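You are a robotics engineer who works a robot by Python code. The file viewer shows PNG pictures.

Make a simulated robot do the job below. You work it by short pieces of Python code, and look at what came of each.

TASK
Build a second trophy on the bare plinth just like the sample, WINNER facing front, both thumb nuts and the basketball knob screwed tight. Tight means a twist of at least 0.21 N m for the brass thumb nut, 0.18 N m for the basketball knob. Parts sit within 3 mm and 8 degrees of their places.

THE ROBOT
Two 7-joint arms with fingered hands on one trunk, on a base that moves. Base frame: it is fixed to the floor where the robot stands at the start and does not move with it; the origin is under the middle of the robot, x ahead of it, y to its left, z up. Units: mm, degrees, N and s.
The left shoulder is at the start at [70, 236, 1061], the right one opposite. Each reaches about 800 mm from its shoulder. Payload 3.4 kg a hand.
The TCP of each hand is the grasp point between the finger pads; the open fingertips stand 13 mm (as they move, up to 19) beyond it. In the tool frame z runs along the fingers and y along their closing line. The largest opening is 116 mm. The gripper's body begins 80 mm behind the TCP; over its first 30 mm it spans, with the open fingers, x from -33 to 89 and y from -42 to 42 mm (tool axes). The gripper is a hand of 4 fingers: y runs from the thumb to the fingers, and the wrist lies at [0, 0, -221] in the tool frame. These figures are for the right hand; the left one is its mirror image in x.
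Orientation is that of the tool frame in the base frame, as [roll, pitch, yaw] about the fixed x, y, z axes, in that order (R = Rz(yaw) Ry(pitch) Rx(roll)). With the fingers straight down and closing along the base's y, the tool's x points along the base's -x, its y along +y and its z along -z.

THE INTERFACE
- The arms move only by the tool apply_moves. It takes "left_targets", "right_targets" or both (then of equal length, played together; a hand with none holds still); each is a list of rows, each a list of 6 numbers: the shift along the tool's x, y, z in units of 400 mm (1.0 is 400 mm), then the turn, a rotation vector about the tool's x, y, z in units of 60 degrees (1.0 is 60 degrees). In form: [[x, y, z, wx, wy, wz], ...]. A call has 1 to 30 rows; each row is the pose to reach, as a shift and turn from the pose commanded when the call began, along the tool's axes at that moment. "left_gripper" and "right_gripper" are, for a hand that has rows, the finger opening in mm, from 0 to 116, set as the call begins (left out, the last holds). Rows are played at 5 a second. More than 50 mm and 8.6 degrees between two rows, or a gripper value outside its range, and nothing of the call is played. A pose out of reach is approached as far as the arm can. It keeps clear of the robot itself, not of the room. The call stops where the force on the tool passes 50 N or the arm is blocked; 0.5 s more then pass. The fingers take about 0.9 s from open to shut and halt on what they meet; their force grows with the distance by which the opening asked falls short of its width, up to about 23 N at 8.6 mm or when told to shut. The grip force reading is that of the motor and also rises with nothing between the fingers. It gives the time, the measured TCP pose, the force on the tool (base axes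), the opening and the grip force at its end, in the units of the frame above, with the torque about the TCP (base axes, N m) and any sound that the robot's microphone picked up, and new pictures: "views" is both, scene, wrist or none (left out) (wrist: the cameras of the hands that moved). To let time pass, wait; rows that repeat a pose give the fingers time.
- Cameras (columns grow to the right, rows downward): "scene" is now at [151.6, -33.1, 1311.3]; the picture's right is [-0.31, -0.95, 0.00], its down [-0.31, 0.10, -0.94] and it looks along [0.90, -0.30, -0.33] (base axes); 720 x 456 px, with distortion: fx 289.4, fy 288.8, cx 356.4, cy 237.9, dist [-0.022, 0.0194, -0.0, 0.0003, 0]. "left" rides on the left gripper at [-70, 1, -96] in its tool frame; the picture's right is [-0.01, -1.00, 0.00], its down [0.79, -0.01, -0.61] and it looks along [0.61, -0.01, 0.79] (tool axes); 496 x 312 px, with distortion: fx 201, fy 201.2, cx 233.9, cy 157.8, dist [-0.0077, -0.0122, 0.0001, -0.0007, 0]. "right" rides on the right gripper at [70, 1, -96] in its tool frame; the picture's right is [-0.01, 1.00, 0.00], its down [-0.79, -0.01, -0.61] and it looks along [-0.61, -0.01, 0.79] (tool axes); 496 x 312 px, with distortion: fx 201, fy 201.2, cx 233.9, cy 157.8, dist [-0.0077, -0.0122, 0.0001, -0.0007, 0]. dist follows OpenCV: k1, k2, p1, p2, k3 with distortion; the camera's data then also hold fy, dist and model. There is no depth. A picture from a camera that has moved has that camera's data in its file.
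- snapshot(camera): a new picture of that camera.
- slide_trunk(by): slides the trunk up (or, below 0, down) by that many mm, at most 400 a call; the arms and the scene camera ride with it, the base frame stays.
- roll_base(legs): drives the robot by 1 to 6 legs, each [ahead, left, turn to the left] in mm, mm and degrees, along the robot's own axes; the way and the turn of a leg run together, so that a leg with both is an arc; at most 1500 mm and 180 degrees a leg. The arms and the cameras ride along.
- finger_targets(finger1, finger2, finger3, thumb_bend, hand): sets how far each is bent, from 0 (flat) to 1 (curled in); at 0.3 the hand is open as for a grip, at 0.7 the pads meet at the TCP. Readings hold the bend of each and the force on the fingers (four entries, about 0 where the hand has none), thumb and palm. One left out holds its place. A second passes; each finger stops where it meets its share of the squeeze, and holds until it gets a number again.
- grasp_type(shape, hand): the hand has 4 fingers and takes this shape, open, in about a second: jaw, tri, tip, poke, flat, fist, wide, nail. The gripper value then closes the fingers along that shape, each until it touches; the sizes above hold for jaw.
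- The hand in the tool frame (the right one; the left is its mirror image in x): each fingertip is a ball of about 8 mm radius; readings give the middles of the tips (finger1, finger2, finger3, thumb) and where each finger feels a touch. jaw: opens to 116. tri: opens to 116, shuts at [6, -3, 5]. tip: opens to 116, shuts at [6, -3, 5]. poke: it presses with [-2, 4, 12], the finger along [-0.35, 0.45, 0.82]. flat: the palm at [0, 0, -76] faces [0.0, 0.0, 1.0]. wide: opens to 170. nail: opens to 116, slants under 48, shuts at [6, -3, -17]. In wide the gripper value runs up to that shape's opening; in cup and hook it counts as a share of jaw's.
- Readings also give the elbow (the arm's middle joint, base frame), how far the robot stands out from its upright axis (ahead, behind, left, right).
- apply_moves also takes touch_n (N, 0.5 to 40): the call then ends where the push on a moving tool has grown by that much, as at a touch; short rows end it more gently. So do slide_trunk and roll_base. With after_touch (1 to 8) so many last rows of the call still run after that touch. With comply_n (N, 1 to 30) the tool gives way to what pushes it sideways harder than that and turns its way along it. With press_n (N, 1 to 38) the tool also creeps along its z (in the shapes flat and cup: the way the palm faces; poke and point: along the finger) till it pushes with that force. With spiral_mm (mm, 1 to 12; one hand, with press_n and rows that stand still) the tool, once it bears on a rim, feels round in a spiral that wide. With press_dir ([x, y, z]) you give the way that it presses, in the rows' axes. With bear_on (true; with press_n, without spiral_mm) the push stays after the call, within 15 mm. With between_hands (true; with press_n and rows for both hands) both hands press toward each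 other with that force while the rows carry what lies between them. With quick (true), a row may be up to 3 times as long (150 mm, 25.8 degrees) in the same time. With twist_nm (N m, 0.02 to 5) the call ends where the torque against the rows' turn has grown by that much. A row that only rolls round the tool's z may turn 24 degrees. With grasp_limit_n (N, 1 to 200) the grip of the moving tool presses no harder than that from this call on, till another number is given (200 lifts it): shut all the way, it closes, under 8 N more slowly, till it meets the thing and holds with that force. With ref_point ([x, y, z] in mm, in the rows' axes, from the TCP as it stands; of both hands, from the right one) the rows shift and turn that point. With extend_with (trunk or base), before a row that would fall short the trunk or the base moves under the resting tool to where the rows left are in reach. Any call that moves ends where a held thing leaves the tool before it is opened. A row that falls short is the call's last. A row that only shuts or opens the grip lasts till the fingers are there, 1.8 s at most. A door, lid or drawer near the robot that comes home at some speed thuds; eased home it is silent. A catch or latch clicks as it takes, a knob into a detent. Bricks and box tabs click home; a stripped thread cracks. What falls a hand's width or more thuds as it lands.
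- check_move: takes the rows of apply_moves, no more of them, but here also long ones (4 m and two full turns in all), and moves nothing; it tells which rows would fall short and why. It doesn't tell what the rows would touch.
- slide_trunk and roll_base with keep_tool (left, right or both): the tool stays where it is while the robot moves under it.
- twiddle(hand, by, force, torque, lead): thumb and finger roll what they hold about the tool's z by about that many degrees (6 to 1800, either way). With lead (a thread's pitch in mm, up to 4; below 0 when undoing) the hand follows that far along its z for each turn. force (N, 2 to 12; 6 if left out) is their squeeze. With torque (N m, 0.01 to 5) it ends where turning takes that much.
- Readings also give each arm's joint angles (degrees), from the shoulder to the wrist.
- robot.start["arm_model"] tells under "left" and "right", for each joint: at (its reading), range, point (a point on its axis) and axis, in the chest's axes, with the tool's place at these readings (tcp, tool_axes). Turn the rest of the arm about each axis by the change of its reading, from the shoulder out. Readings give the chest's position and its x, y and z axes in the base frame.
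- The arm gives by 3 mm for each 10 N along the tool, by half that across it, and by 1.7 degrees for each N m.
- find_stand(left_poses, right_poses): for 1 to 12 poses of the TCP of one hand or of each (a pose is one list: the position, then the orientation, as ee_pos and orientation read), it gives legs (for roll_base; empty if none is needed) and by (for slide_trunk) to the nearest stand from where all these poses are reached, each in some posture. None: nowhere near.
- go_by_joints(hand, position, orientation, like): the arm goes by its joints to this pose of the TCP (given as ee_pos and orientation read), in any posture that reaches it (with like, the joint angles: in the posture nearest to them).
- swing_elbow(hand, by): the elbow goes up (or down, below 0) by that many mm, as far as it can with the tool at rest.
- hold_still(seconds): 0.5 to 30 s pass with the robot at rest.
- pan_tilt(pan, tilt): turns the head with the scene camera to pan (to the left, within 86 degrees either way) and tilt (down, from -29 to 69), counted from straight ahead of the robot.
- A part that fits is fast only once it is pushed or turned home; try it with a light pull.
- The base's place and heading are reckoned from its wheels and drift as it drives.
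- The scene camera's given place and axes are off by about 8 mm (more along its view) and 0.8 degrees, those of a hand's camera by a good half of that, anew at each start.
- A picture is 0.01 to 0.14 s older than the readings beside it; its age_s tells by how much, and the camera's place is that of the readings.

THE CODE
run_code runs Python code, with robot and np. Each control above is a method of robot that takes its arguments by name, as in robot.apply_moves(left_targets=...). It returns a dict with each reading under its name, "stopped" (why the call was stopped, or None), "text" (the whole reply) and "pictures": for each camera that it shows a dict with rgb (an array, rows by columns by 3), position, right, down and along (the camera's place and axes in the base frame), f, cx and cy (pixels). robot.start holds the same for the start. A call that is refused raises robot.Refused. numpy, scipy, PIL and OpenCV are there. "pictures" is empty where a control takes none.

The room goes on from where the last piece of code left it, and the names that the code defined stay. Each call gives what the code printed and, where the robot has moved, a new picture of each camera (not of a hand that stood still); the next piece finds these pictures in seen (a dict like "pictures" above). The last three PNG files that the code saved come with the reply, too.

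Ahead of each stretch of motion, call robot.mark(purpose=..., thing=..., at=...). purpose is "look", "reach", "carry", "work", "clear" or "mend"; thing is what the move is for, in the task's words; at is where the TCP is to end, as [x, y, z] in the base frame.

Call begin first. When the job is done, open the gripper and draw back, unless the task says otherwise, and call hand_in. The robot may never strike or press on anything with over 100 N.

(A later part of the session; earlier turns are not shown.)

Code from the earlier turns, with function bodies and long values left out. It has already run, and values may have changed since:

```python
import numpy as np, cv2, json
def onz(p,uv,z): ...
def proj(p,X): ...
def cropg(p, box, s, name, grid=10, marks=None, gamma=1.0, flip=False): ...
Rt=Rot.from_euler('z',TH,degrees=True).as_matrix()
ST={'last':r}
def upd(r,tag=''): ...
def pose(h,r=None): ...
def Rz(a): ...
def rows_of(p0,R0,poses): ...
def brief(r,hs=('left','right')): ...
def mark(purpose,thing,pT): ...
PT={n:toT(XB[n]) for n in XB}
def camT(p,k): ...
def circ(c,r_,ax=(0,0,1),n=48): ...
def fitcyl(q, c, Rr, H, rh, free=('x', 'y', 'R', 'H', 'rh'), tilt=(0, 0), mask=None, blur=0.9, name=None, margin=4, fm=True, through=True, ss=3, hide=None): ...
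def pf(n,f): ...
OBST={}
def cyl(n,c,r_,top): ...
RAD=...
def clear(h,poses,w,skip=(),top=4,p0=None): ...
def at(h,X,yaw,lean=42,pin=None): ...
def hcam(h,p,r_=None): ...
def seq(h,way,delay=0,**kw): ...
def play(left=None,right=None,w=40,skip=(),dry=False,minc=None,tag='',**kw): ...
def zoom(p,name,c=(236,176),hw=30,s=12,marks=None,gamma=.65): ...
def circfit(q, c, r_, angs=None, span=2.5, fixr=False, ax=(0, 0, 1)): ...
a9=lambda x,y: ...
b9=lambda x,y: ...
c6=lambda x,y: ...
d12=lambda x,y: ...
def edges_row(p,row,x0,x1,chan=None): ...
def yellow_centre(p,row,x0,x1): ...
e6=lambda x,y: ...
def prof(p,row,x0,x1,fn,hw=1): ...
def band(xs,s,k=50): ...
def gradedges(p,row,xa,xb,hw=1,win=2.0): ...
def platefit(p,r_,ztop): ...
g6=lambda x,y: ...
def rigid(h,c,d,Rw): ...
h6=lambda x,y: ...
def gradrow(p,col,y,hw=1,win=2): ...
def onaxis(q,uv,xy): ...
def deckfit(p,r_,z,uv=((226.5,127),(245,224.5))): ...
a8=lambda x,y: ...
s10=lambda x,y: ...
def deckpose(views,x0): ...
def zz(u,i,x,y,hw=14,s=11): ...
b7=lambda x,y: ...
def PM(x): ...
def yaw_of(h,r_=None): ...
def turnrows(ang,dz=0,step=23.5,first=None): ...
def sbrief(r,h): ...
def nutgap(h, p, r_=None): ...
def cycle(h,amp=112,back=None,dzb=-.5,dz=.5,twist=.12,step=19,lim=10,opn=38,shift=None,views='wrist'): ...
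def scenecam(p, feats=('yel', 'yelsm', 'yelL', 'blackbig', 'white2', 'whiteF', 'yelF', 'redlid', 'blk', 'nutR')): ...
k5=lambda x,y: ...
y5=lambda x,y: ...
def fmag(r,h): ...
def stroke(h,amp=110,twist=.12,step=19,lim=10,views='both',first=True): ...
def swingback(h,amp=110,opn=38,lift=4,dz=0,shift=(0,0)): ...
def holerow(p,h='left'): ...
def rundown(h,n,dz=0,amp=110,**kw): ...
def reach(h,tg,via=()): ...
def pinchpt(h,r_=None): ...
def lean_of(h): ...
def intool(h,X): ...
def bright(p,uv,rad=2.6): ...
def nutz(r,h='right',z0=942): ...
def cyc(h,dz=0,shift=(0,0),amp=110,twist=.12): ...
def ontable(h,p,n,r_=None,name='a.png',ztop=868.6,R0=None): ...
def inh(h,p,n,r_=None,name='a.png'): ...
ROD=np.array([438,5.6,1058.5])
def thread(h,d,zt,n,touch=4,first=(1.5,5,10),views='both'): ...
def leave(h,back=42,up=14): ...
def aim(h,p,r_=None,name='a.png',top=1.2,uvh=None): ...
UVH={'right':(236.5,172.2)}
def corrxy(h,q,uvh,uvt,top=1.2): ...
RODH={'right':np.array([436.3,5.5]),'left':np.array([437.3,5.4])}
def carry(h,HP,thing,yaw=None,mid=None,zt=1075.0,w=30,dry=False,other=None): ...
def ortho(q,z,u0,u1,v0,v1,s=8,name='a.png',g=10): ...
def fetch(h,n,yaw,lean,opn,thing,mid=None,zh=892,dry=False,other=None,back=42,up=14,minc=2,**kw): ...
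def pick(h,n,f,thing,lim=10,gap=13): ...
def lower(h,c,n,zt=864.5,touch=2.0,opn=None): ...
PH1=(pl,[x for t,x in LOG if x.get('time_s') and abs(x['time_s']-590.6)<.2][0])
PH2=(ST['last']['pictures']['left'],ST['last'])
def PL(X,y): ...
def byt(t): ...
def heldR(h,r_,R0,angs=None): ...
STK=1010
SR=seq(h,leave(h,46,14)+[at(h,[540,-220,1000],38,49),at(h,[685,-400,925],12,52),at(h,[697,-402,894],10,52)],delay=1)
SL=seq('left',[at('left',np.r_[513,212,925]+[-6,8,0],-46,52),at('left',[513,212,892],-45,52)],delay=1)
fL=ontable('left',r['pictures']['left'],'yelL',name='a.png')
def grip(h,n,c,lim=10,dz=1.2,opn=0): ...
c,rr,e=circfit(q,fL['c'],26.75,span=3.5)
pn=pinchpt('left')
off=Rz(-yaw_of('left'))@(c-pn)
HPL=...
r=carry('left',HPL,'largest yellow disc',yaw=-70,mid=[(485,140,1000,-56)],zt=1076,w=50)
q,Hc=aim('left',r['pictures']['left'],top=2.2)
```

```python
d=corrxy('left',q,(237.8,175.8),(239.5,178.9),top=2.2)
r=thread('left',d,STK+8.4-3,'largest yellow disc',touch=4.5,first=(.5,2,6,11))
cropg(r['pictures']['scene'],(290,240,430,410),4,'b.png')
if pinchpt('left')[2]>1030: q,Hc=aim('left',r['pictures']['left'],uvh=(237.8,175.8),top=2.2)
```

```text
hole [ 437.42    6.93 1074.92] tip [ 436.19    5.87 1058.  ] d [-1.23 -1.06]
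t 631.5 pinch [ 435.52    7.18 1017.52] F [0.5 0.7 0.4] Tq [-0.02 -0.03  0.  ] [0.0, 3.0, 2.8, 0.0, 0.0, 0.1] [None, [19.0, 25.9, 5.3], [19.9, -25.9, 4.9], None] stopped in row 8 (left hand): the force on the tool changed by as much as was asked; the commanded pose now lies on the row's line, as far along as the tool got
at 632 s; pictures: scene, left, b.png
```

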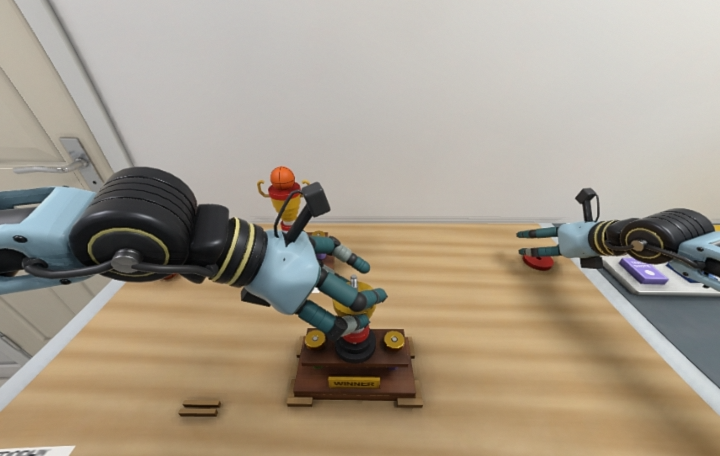

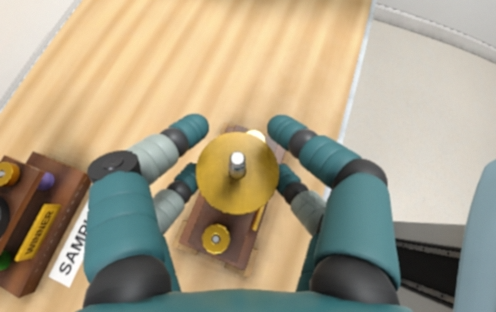

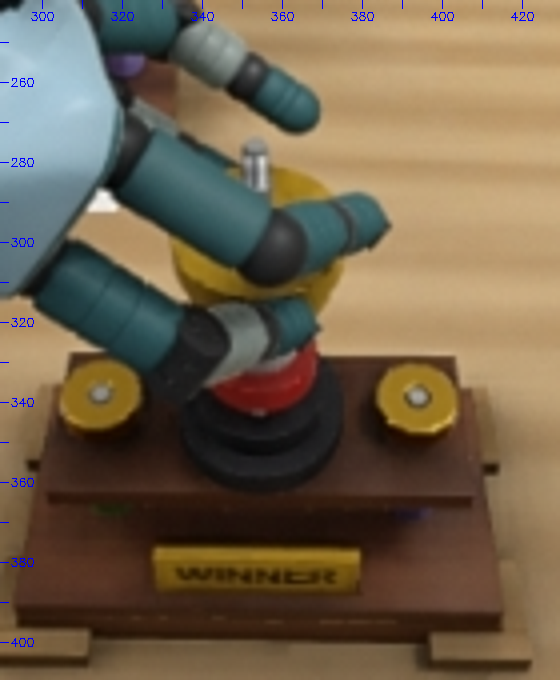

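```python
STK=1020.5; cyl('stack8',ROD,26.7,STK)
q1=hcam('left',*PH1); q2=hcam('left',*PH2); r608=byt(608.8); q3=hcam('left',r608['pictures']['left'],r608)
cropg(PH1[0],(10,50,140,180),7,'a.png',gamma=.8); cropg(PH2[0],(0,40,130,180),7,'b.png',gamma=.8)
cropg(ST['last']['pictures']['scene'],(160,215,215,265),16,'c.png')
print(onz(q1,(82.5,121.7),868.6),onz(q2,(53,112.5),868.6))
```

```text
[747.62 422.54 868.6 ] [746.67 421.93 868.6 ]
at 632 s; pictures: a.png, b.png, c.png
```

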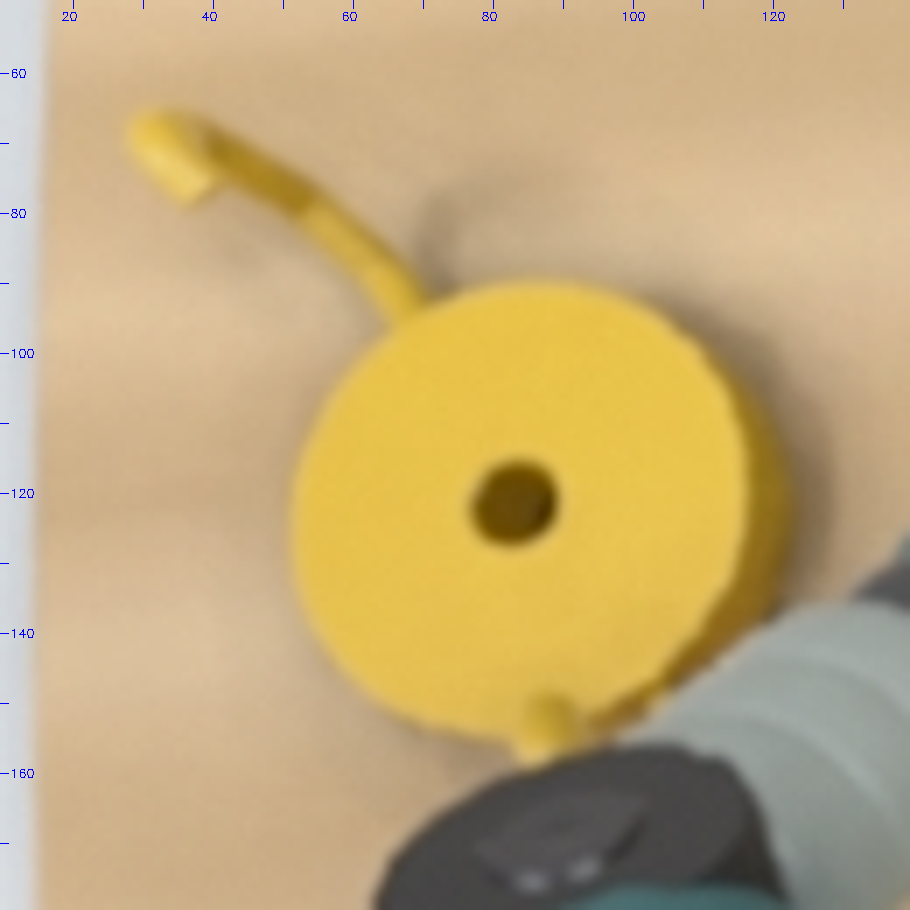

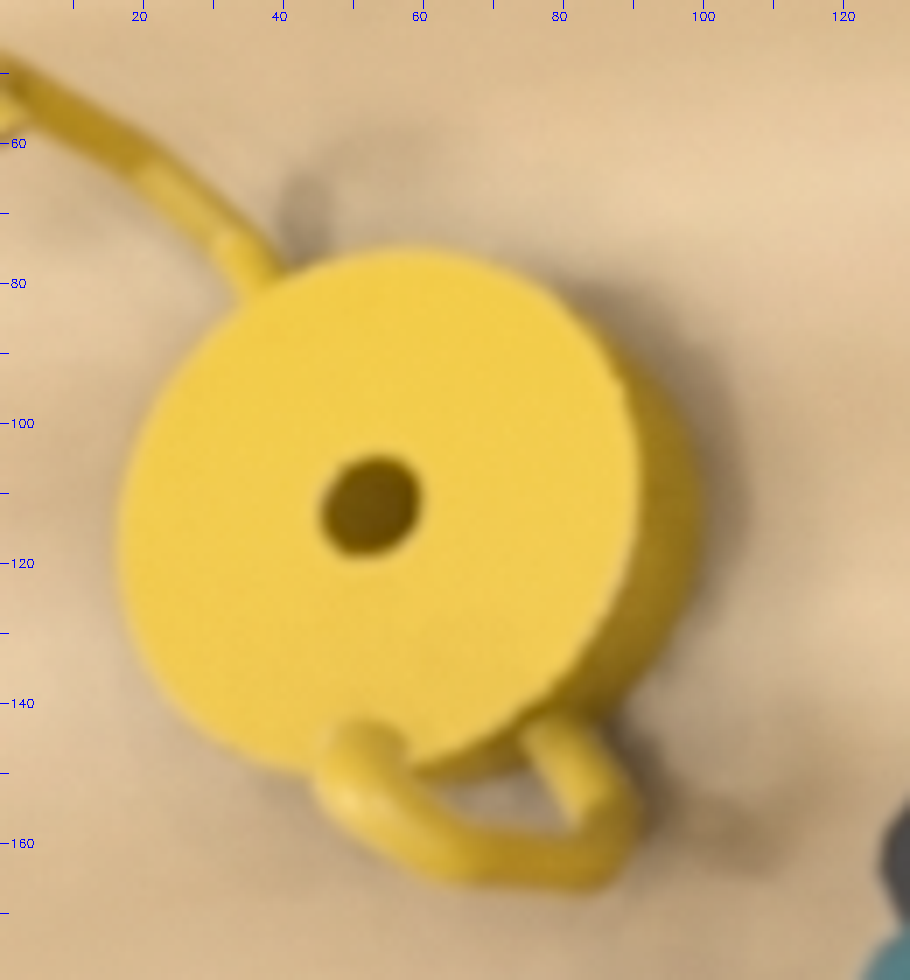

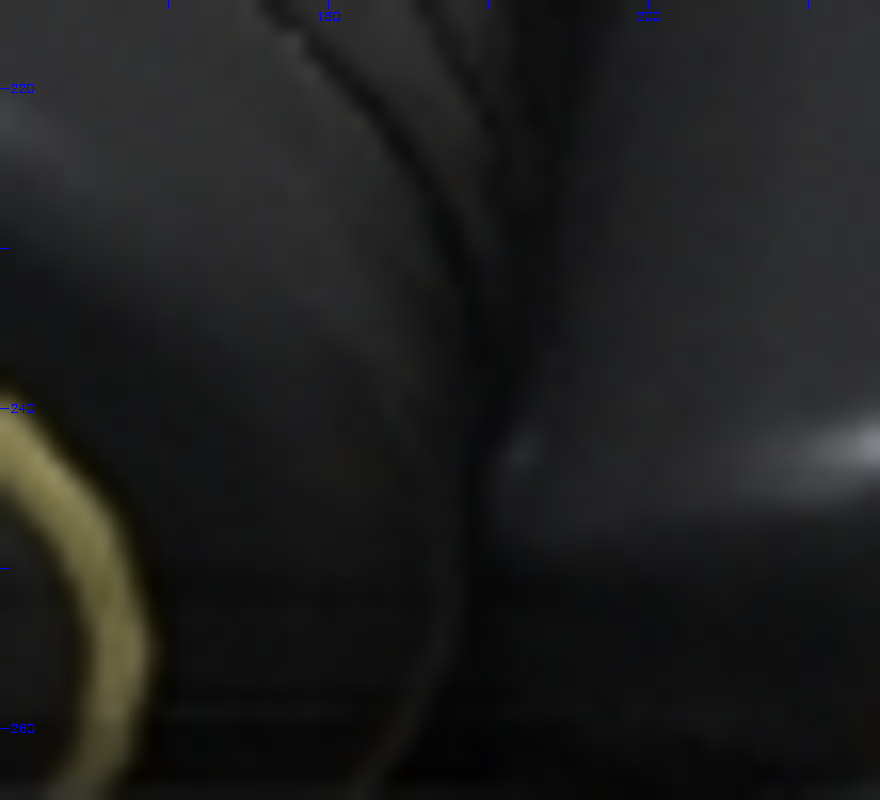

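```python
ang=lambda a,b:np.degrees(np.arctan2(*(a-b)[[1,0]]))
for z in (864,866): a=onz(q2,(36.5,79.5),z); b=onz(q2,(79,145),z); print(z,a,b,ang(a,b),(a+b)/2)
for z in (888,892,896): a=onz(q1,(37,75),z); b=onz(q1,(88,152),z); print(z,a,b,ang(a,b),(a+b)/2,np.linalg.norm(a-b)/2)
HA=ang(a,b); PT['handle'][:2]=[747.3,422.4]; print(PT['handle'], OBST['ball'])
cb=onz(q2,(58,260),884); print('ball',cb, onz(q3,(60.5,252),884))
for y,ln in ((HA,40),(HA,44),(HA,48)):
    tg=at('left',[747.3,422.4,867],y,ln)
    print(round(y),ln,clear('left',[tg],70,p0=at('left',[747.3,422.4,915],y,ln),skip=('handle','handles','table'),top=2),reach('left',tg,via=[at('left',[560,260,1030],-30,ln)])[0][:120])
    print(reach('left',at('left',[437,6.6,1028],-90,ln),via=[at('left',[437,6.6,1075],-90,ln)])[0][:150])
```

```text
864 [776.94 438.68 864.  ] [721.88 407.51 864.  ] 29.512361672463722 [749.41 423.09 864.  ]
866 [775.59 436.75 866.  ] [721.31 406.02 866.  ] 29.51236167246364 [748.45 421.38 866.  ]
888 [782.13 443.2  888.  ] [716.67 405.41 888.  ] 30.002779914230793 [749.4 424.3 888. ] 37.79137036157841
892 [779.32 439.33 892.  ] [715.7  402.59 892.  ] 30.00277991423079 [747.51 420.96 892.  ] 36.734383486206426
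896 [776.52 435.45 896.  ] [714.73 399.77 896.  ] 30.002779914230775 [745.63 417.61 896.  ] 35.67739661083444
[747.3  422.4  869.41] ('c', 640, 407, 22, 906)
ball [650.09 408.88 884.  ] [644.35 407.8  884.  ]
30 40 [('ball', (20.3, 0, [38.0, 0.0, -90.0])), ('sample4', (113.1, 0, [-0.0, 0.0, -221.0]))] every row is in reach
every row is in reach
30 44 [('ball', (15.5, 0, [38.0, 0.0, -90.0])), ('sample4', (110.9, 0, [-0.0, 0.0, -221.0]))] every row is in reach
every row is in reach
30 48 [('ball', (9.9, 0, [21.0, 30.0, -88.0])), ('sample2', (105.4, 0, [-0.0, 0.0, -221.0]))] every row is in reach
every row is in reach
at 632 s; pictures: scene
```

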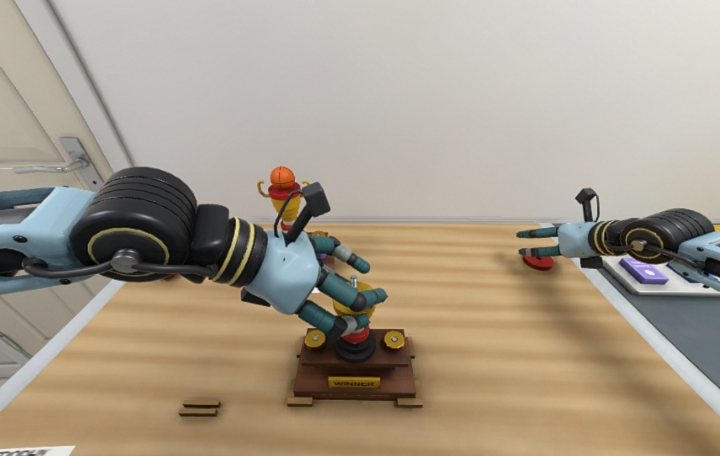

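```python
cyl('ball',(643,407.5),22,906); OBST.pop('handles'); cyl('handle',PT['handle'],28.5,868.7)
dv=np.array([np.cos(np.radians(30)),np.sin(np.radians(30))])
for k,s in enumerate((-49,-43,-37,37,43,49)): cyl('hh%d'%k,PT['handle'][:2]+s*dv,3,900)
RAD['handle']=28.5
f=fetch('left','handle',33,46,71,'handle disc',mid=[(510,210,1045,-35,49),(650,350,985,10,46)],back=46,up=18,zh=895,dry=True)
```

```text
at grasp [('ball', (10.2, 0, [19.0, 35.0, -72.0])), ('hh0', (20.7, 0, [21.0, 0.0, -88.0])), ('hh1', (23.9, 0, [21.0, 0.0, -88.0]))] after leaving [('handle', (22.0, 15, [19.0, 44.0, 5.0])), ('table', (28.7, 15, [19.0, -44.0, 5.0])), ('ball', (29.3, 15, [19.0, 46.0, -57.0]))]
left clear [('stack8', (6.8, 0, [19.0, 44.0, 5.0])), ('stack7', (11.7, 0, [19.0, 44.0, 5.0])), ('stack6', (20.7, 0, [19.0, 44.0, 5.0]))]
19 rows; hands apart 355 ['every row is in reach']
at 632 s; pictures: scene
```

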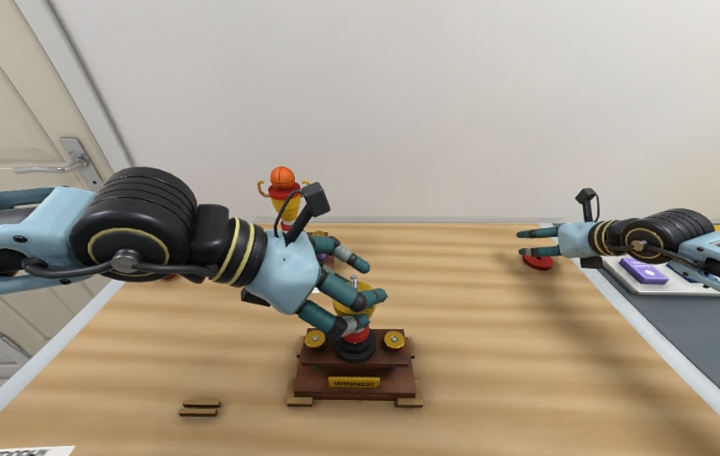

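```python
f=fetch('left','handle',33,46,71,'handle disc',mid=[(510,210,1045,-35,49),(650,350,985,10,46)],back=46,up=18,zh=895)
zoom(ST['last']['pictures']['left'],'c.png',(236,180),90,5,gamma=.8); None
```

```text
at grasp [('ball', (10.2, 0, [19.0, 35.0, -72.0])), ('hh0', (20.7, 0, [21.0, 0.0, -88.0])), ('hh1', (23.9, 0, [21.0, 0.0, -88.0]))] after leaving [('handle', (22.0, 15, [19.0, 44.0, 5.0])), ('table', (28.7, 15, [19.0, -44.0, 5.0])), ('ball', (29.3, 15, [19.0, 46.0, -57.0]))]
left clear [('stack8', (6.8, 0, [19.0, 44.0, 5.0])), ('stack7', (11.7, 0, [19.0, 44.0, 5.0])), ('stack6', (20.7, 0, [19.0, 44.0, 5.0]))]
19 rows; hands apart 355 ['every row is in reach']
t 636.4 stopped: None
  left T [756.7  424.96 911.8 ] z [0.602, 0.387, -0.698] w 70.6 gf 0.1 F [ 0.65  0.25 -0.2 ] Tq [-0.02 -0.01  0.01] ff [0.0, 0.0, 0.1, 0.0, 0.1, 0.0]
   tips [[-19.8, 43.0, 3.7], [18.5, 43.4, 4.7], [18.8, -44.2, 5.5], [-17.6, -43.9, 4.3]] q [103.2, 44.9, -113.2, 66.6, -118.0, 56.8, -22.4]
   ["left joints allow a turn about the tool's z of: [150.0, -200.0]"]
handle c [746.63 422.3  868.6 ] R 28.20 H 10.40 rh 5.22 tx 0.00 ty 0.00 b 1.21 rms 11.82
  circfit [746.9  422.25 868.6 ] 27.78 0.11
pinch [748.53 419.75 894.71]
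at 636 s; pictures: scene, left, a.png, b.png, c.png
```

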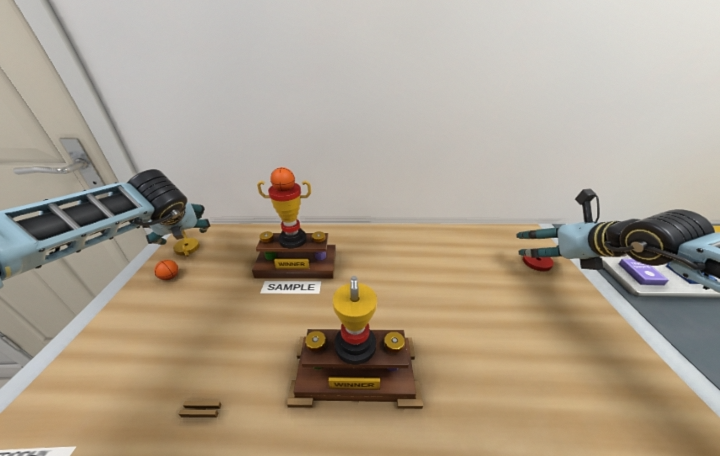

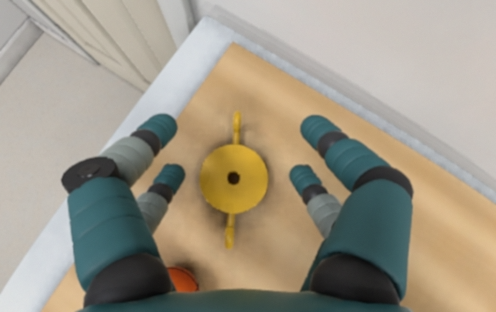

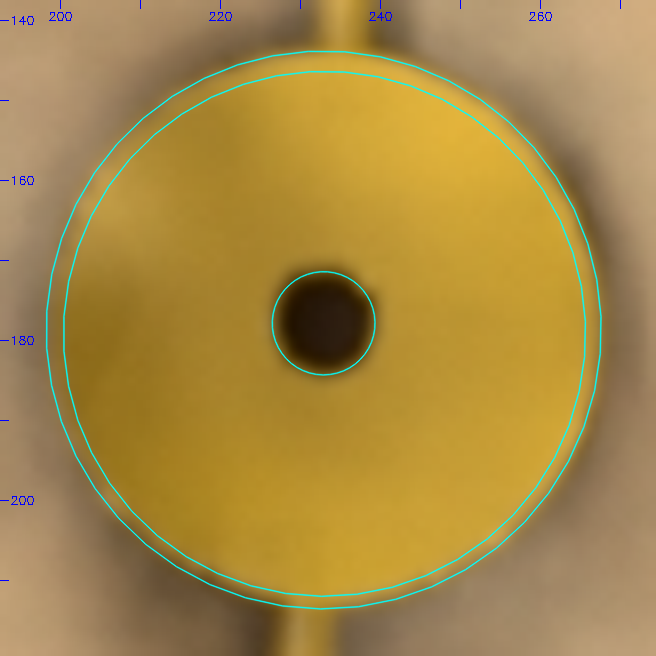

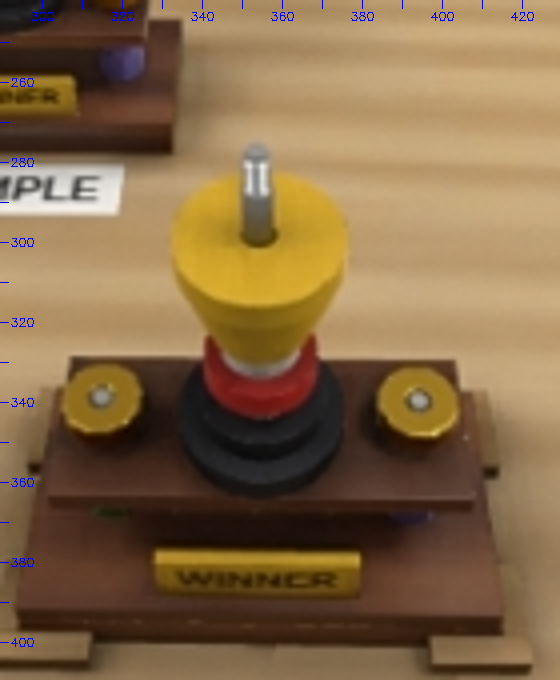

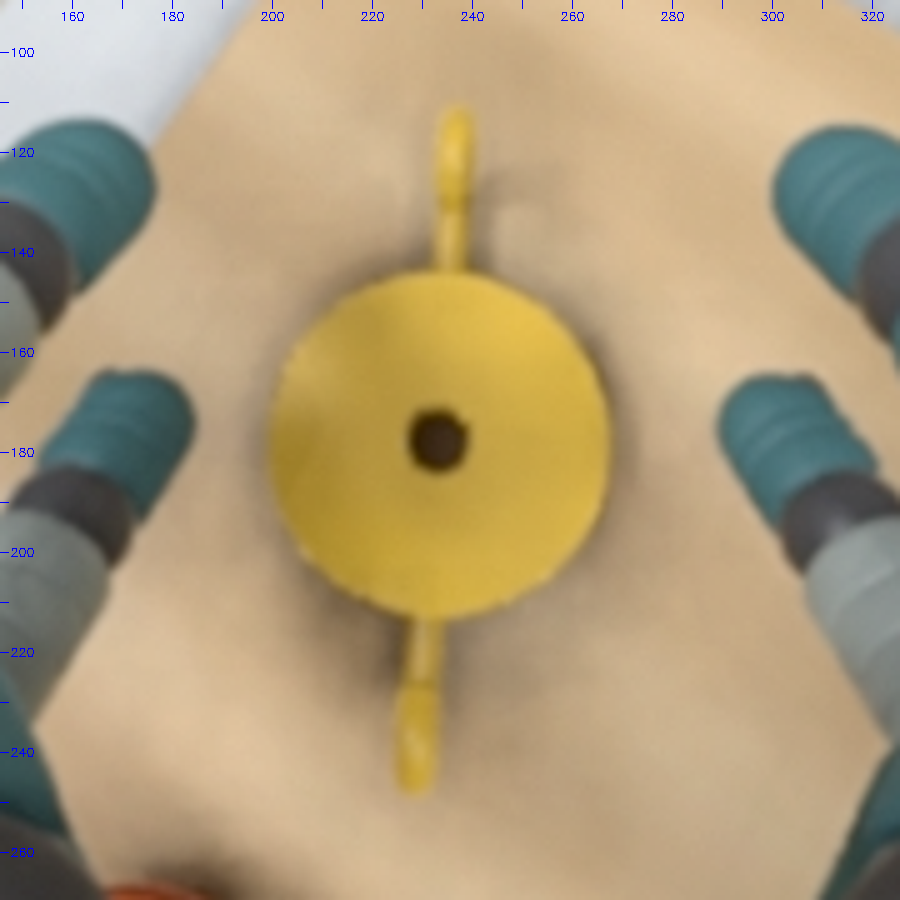

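```python
RAD['handle']=28.2
r=lower('left',f['c'],'handle disc')
q=hcam('left',r['pictures']['left']); c,rr,e=circfit(q,f['c'],28.2,span=3.5); pn=pinchpt('left'); off=Rz(-yaw_of('left'))@(c-pn); print(off,rr)
HPL=None
if pn[2]<869.6 and np.abs(off[:2]).max()<2.8:
    HPL=grip('left','handle',c,lim=10,opn=36,dz=1.5)
    zoom(ST['last']['pictures']['left'],'c.png',(236,180),95,5,gamma=.8)
```

```text
t 638.5 pinch [748.29 422.63 868.81] F [-0.8 -0.7  0.1] [0.0, 0.1, 0.5, 0.0, 0.1, 0.0] [None, None, [23.1, -47.4, 12.9], None] stopped in row 5 (left hand): the force 
[ 0.24  0.01 -0.21] 28.120703688479733
pinch [746.42 421.17 867.59] F [-0.2 -0.2  3.9] [0.1, 9.5, 9.8, 0.0, 0.1, 0.0] [None, [19.9, 28.1, 6.7], [20.2, -30.2, 5.8], None] [[-19.7, 12.6, 1.7], [18.7, 31.5, 4.3], [18.8, -33.5, 4.3], [-18.5, -17.8, 2.1]]
hole [746.9  420.61 869.59] r 5.09 e 0.04 rel pinch [ 0.11 -0.73  2.  ] uv (np.float64(238.41591145792356), np.float64(175.4516397296728))
t 640.0 R 28.00 e 0.05 rel [ 0.6 -0.7] back edge -27.40 -> top above pinch 0.0
at 640 s; pictures: scene, left, a.png, c.png
```

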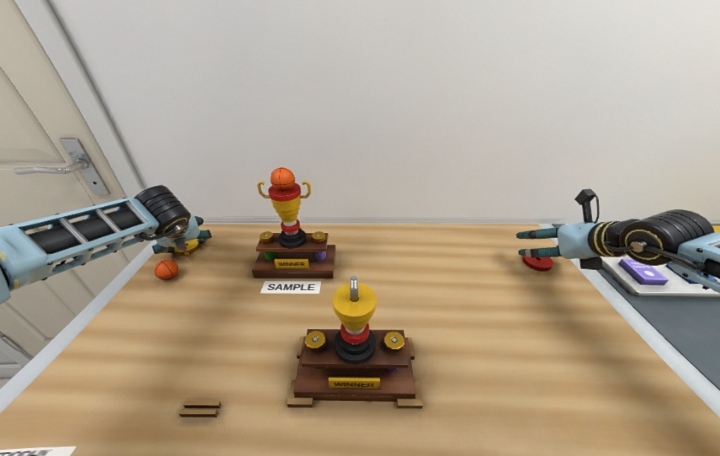

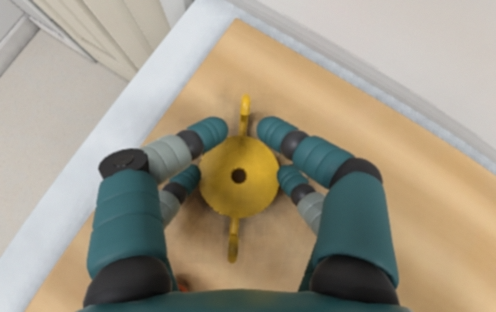

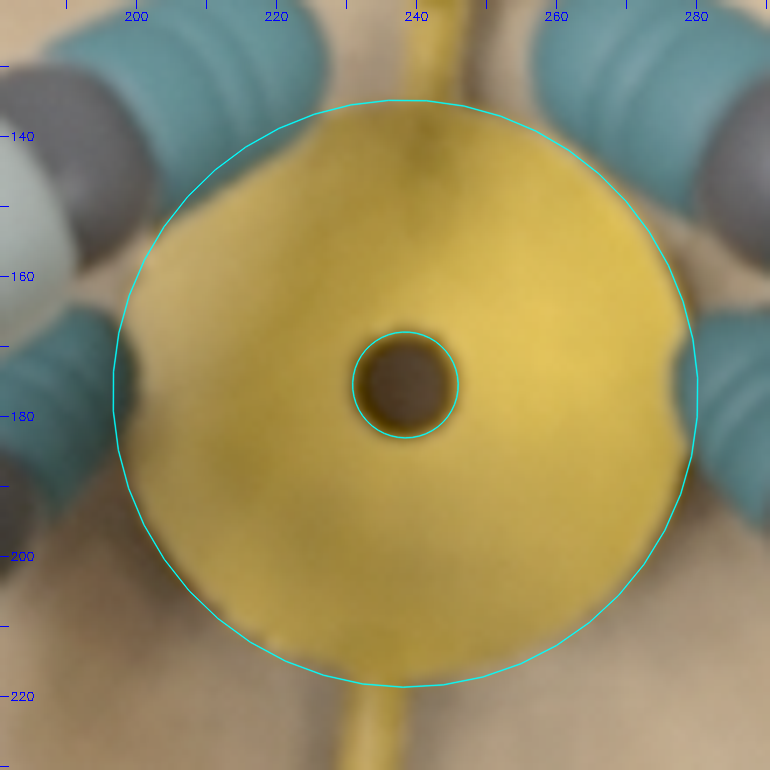

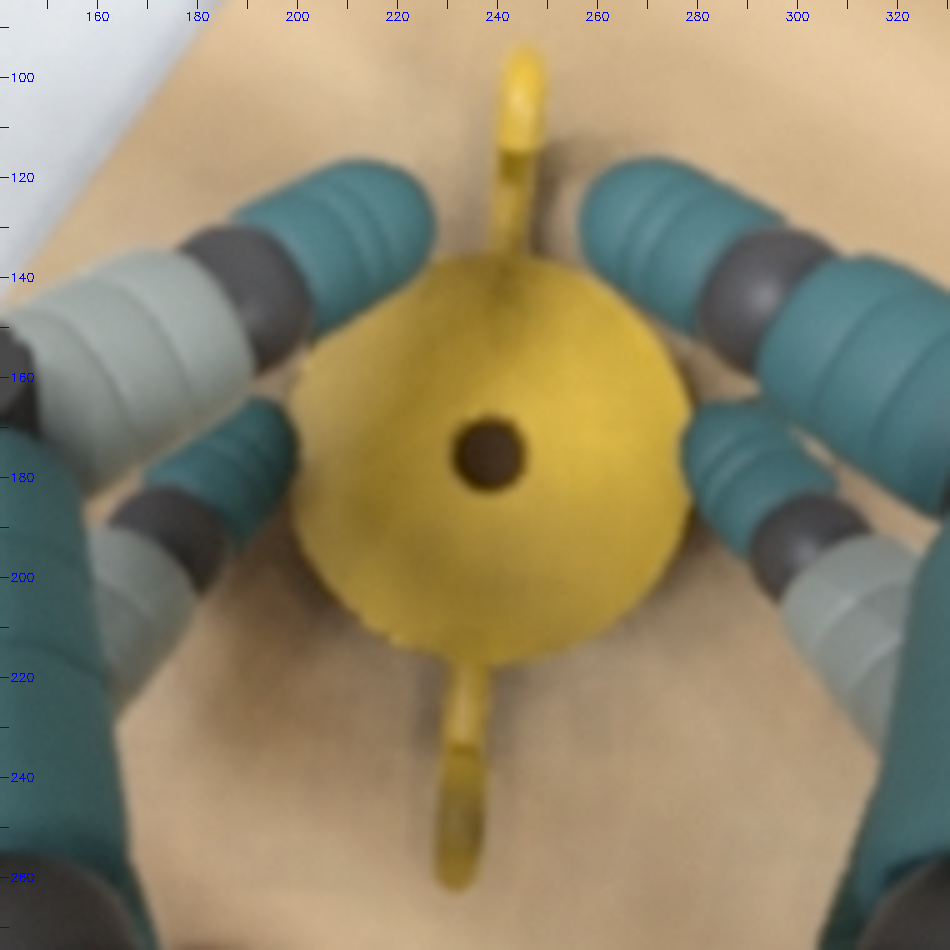

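```python
rl=ST['last']; q=hcam('left',rl['pictures']['left'])
a=onz(q,(245,103),895); b=onz(q,(232.3,250),895); HA=ang(a,b); print('handle',HA,'hand',yaw_of('left'))
qs=camT(rl['pictures']['scene'],'S'); ns={}
for n,c in (('L',[438,61,938.5]),('R',[438,-49,938.5]),('sL',[690,197,938.5]),('sR',[690,87,938.5])):
    f_=fitcyl(qs,np.array(c,float),14,8,3.5,free=('x','y'),through=False); ns[n]=f_['c']; print(n,f_['c'],round(f_['rms'],1))
print('our deck',ang(ns['L'],ns['R']),'sample deck',ang(ns['sL'],ns['sR']))
# sample from the left camera picture at the waiting spot
print('sample nuts (left cam)',onz(q3,(93.5,115.3),939.5),onz(q3,(139.3,52),939.5),ang(onz(q3,(93.5,115.3),939.5),onz(q3,(139.3,52),939.5)))
cropg(r608['pictures']['left'],(0,0,120,100),8,'a.png',gamma=.8,marks=[proj(q3,np.array([[690,142+s*r_,z] for r_,z in((28,1027),(40,1027),(48,1036),(49,1050),(44,1058),(38,1055))])) for s in(1,-1)])
cropg(rl['pictures']['scene'],(250,160,320,215),14,'b.png',marks=[proj(qs,np.array([[690,142+s*r_,z] for r_,z in((28,1027),(40,1027),(48,1036),(49,1050),(44,1058),(38,1055))])) for s in(1,-1)]); None
```

```text
handle 28.02208047640183 hand 32.65000000000002
Traceback (most recent call last):
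  File "code170", line 4, in <module>
    qs=camT(rl['pictures']['scene'],'S'); ns={}
            ~~~~~~~~~~~~~~^^^^^^^^^
KeyError: 'scene'
at 640 s; pictures: none, as the robot has not moved
```

```python
pS=byt(636.4)['pictures']['scene']
qs=camT(pS,'S'); ns={}
for n,c in (('L',[438,61,938.5]),('R',[438,-49,938.5]),('sL',[690,197,938.5]),('sR',[690,87,938.5])):
    f_=fitcyl(qs,np.array(c,float),14,8,3.5,free=('x','y'),through=False); ns[n]=f_['c']; print(n,f_['c'],round(f_['rms'],1))
print('our deck',ang(ns['L'],ns['R']),'sample deck',ang(ns['sL'],ns['sR']))
print('sample nuts (left cam)',onz(q3,(93.5,115.3),939.5),onz(q3,(139.3,52),939.5),ang(onz(q3,(93.5,115.3),939.5),onz(q3,(139.3,52),939.5)))
HP_=((28,1027),(40,1027),(48,1036),(49,1050),(44,1058),(38,1055))
cropg(r608['pictures']['left'],(0,0,120,100),8,'a.png',gamma=.8,marks=[proj(q3,np.array([[690,142+s*r_,z] for r_,z in HP_])) for s in(1,-1)])
cropg(pS,(250,160,320,215),14,'b.png',marks=[proj(qs,np.array([[690,142+s*r_,z] for r_,z in HP_])) for s in(1,-1)]); None
```

```text
L [438.6   61.52 938.5 ] 7.2
R [438.03 -49.25 938.5 ] 8.0
sL [690.34 197.65 938.5 ] 9.9
sR [690.05  86.31 938.5 ] 10.9
our deck 89.70252217876441 sample deck 89.85039226503775
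sample nuts (left cam) [687.81 195.71 939.5 ] [688.69  84.22 939.5 ] 90.45120346851702
at 640 s; pictures: a.png, b.png
```

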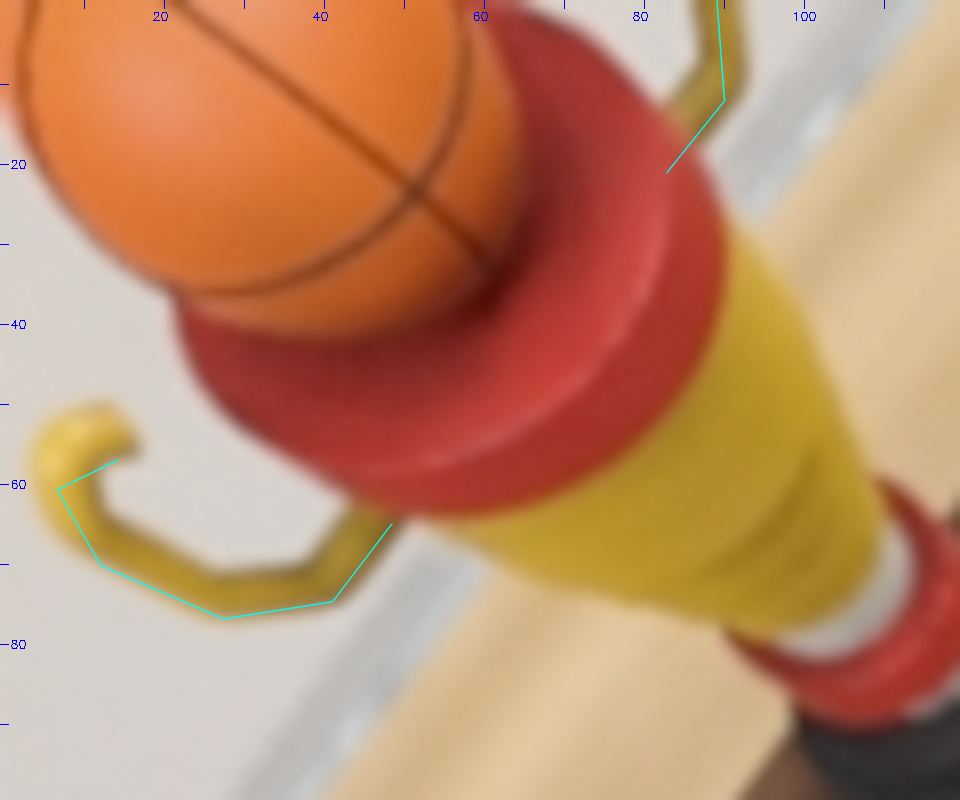

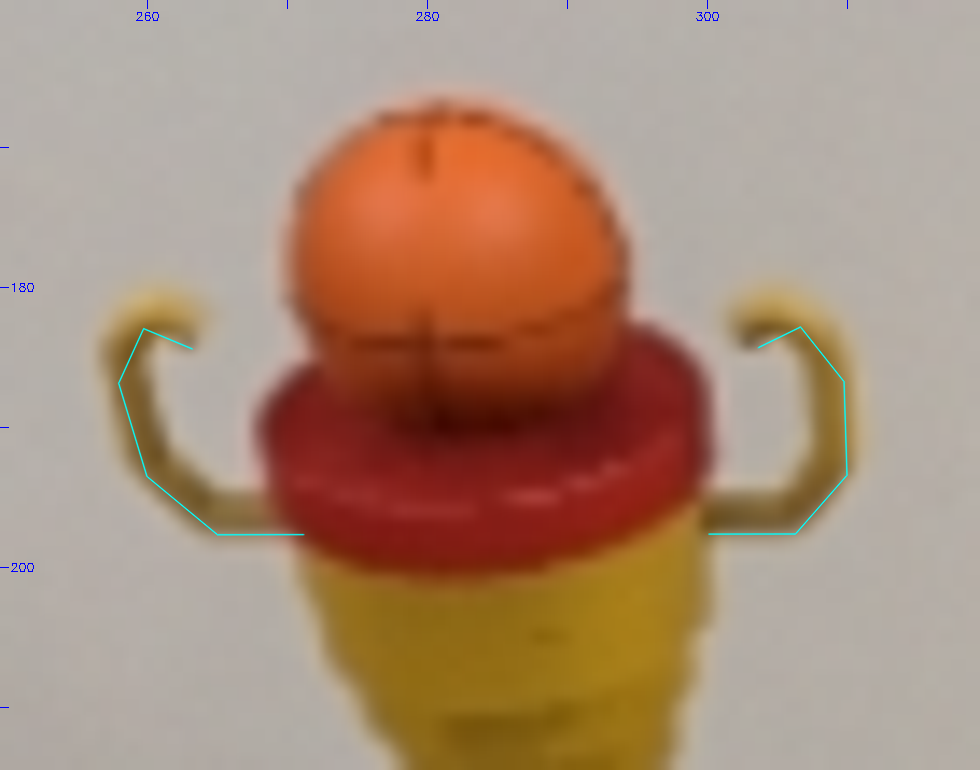

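```python
for k in range(6): OBST.pop('hh%d'%k,None)
RODH['left']=np.array([436.5,6.0])
r=carry('left',HPL,'handle disc',yaw=-84.5,mid=[(705,392,960,18),(560,230,1055,-35)],zt=1076,w=50)
q,Hc=aim('left',r['pictures']['left'],top=1.5); print(heldR('left',r,28.2),yaw_of('left'))
zoom(r['pictures']['left'],'c.png',(236,180),95,5,gamma=.8); None
```

```text
left clear [('ball', (14.2, 0, [19.0, 40.0, -64.0])), ('rod', (22.9, 19, [19.0, 33.0, 5.0])), ('stack8', (45.5, 19, [19.0, 33.0, 5.0]))]
20 rows; hands apart 355 ['every row is in reach']
t 644.5 stopped: None
  left T [ 440.31   -3.3  1089.2 ] z [0.071, -0.711, -0.7] w 39.7 gf 0.1 F [-0.33  0.3   0.3 ] Tq [0.   0.02 0.  ] ff [0.1, 24.1, 24.1, 0.0, 0.2, 0.1]
   tips [[-19.5, 26.2, 3.7], [19.9, 32.2, 5.5], [19.1, -31.9, 5.2], [-18.3, -26.3, 5.4]] q [117.7, 48.3, -87.4, 114.7, -51.2, 58.6, -106.3]
   ["left joints allow a turn about the tool's z of: [70.0, -330.0]"]
hole [ 438.58    6.15 1073.63] pinch [ 439.31    6.37 1072.13] aligned tip would be at [237.98 176.65]
t 644.5 R 27.94 e 0.08 rel [1.5 0.4] back edge -26.46 -> top above pinch -0.3 -84.14999999999999
at 644 s; pictures: scene, left, a.png, c.png
```

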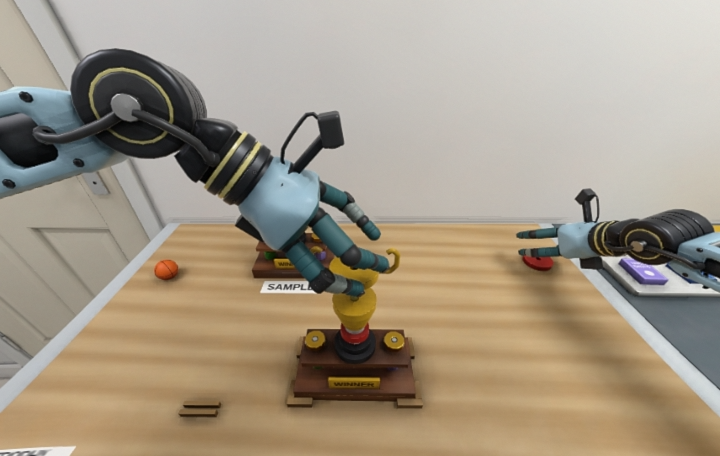

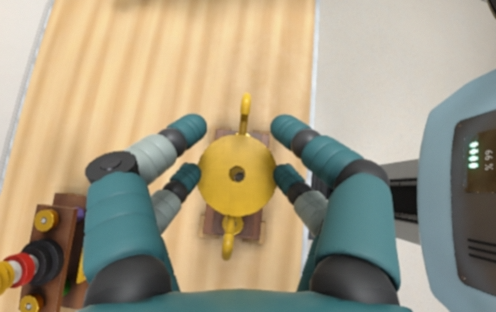

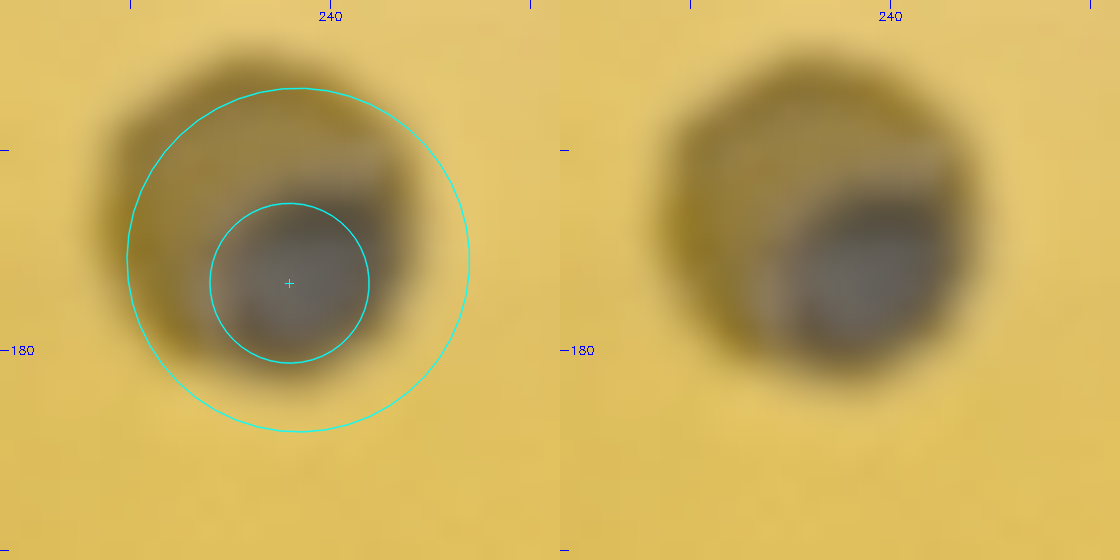

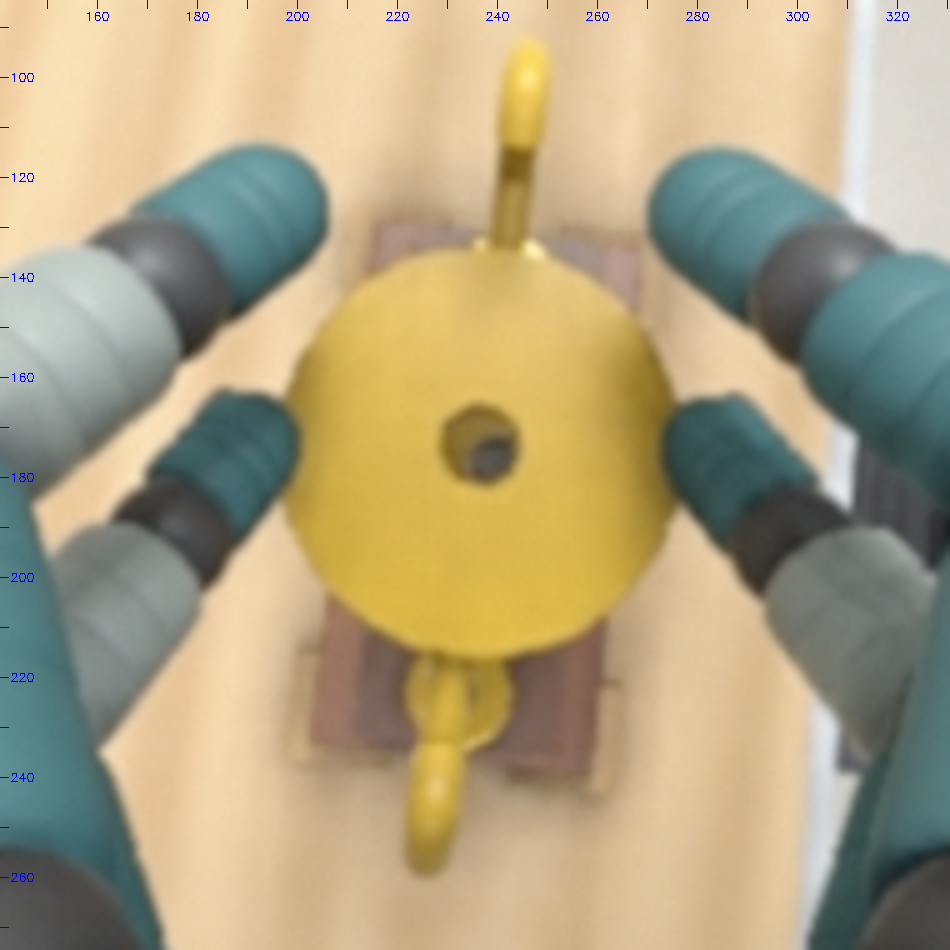

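```python
h='left'
HA=ang(onz(q,(245.5,101),1100),onz(q,(227,247),1100)); print('handles',HA)
d=corrxy(h,q,(236.5,173.2),(238.6,176.6),top=1.)
dy=-89.3-HA; pn=pinchpt(h); c=onz(q,(236.5,173.2),pn[2]+1); dz=pn[2]-(STK+9.5-3)
S=[rigid(h,c,np.r_[d,-z],Rz(dy)) for z in (.5,2,6,11,22,33,dz-4,dz)]
mark('carry','handle disc',S[-1][0])
r=upd(robot.apply_moves(left_targets=rows_of(*pose(h),S),touch_n=4.5,views='both')); brief(r,['left']); print(pinchpt(h))
zoom(r['pictures']['left'],'a.png',(236,180),95,5,gamma=.8); cropg(r['pictures']['scene'],(290,240,430,410),4,'b.png'); None
```

```text
handles -91.02930101143953
hole [ 440.04    4.75 1073.13] tip [ 438.12    6.06 1058.  ] d [-1.91  1.32]
t 646.5 stopped: stopped in row 6 (left hand): the force on the tool changed by as much as was asked; the commanded pose now lies on the row's line, as far along as the tool got
  left T [ 439.38   -2.26 1073.7 ] z [0.084, -0.708, -0.701] w 39.7 gf 0.1 F [-1.74 -0.77  1.2 ] Tq [0.03 0.06 0.03] ff [0.1, 23.9, 25.6, 0.0, 0.1, 0.1]
   tips [[-19.5, 26.2, 3.7], [19.9, 32.2, 5.5], [19.1, -31.9, 5.2], [-18.3, -26.3, 5.4]] q [116.6, 49.7, -88.3, 117.7, -54.0, 56.5, -104.1]
   ["left joints allow a turn about the tool's z of: [70.0, -320.0]", "stopped in row 6 (left hand): the force on the tool changed by as much as was asked; the commanded pose now lies on the row's line, as far along as the tool got"]
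[ 438.1     7.4  1056.64]
at 646 s; pictures: scene, left, a.png, b.png
```

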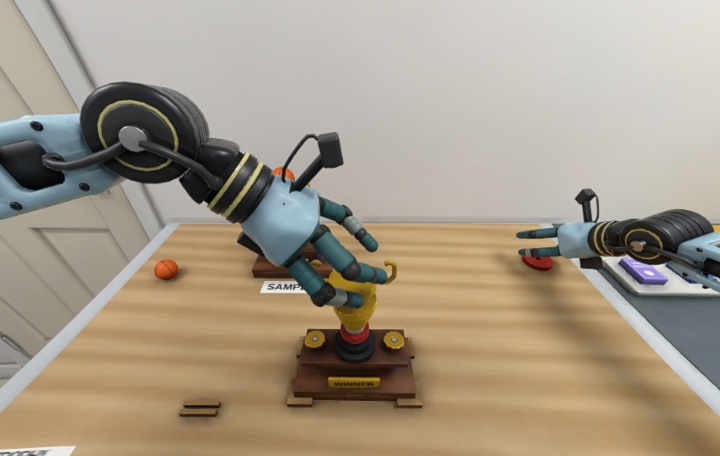

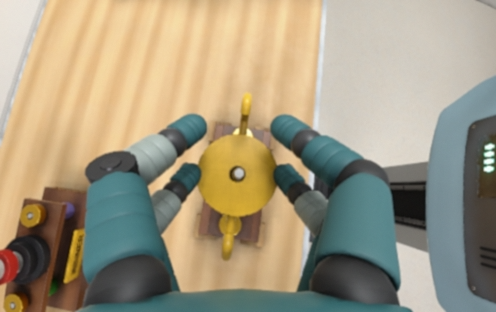

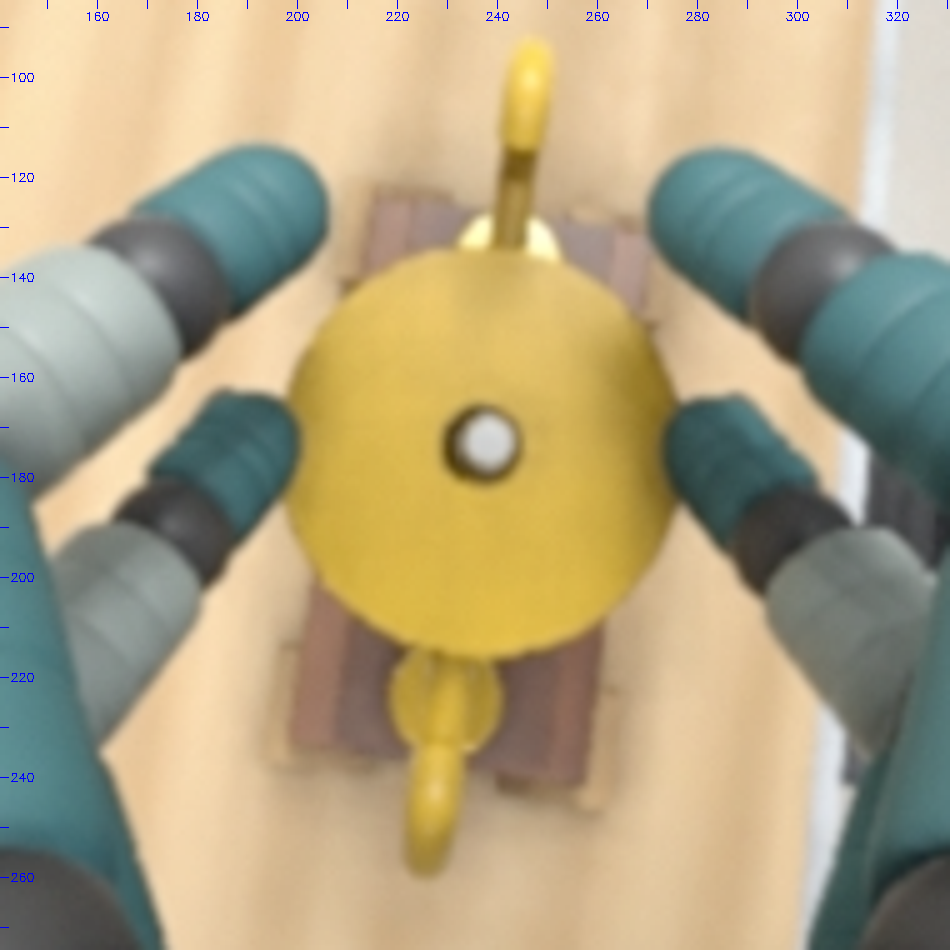

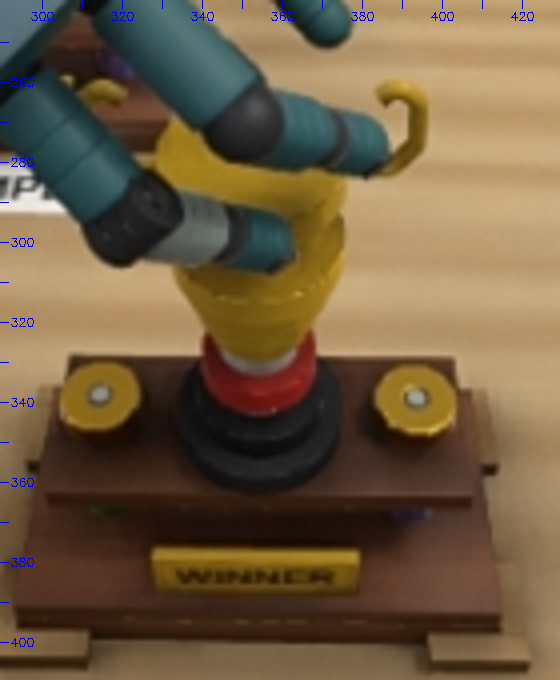

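```python
r=thread('left',(-1.3,-.4),STK+9.5-3,'handle disc',touch=5,first=(0.2,3,8))
zoom(r['pictures']['left'],'a.png',(236,180),95,5,gamma=.8); cropg(r['pictures']['scene'],(290,240,430,410),4,'b.png'); None
```

```text
t 648.8 pinch [ 436.15    8.37 1032.84] F [ 0.6 -0.2  0.3] Tq [0.02 0.02 0.02] [0.1, 4.6, 4.5, 0.0, 0.1, 0.0] [None, [19.4, 27.2, 5.6], [19.4, -25.8, 5.1], None] stopped in row 5 (left hand): the force on the tool changed by as much as was asked; the commanded pose now lies on the row's line, as far along as the tool got
at 649 s; pictures: scene, left, a.png, b.png
```

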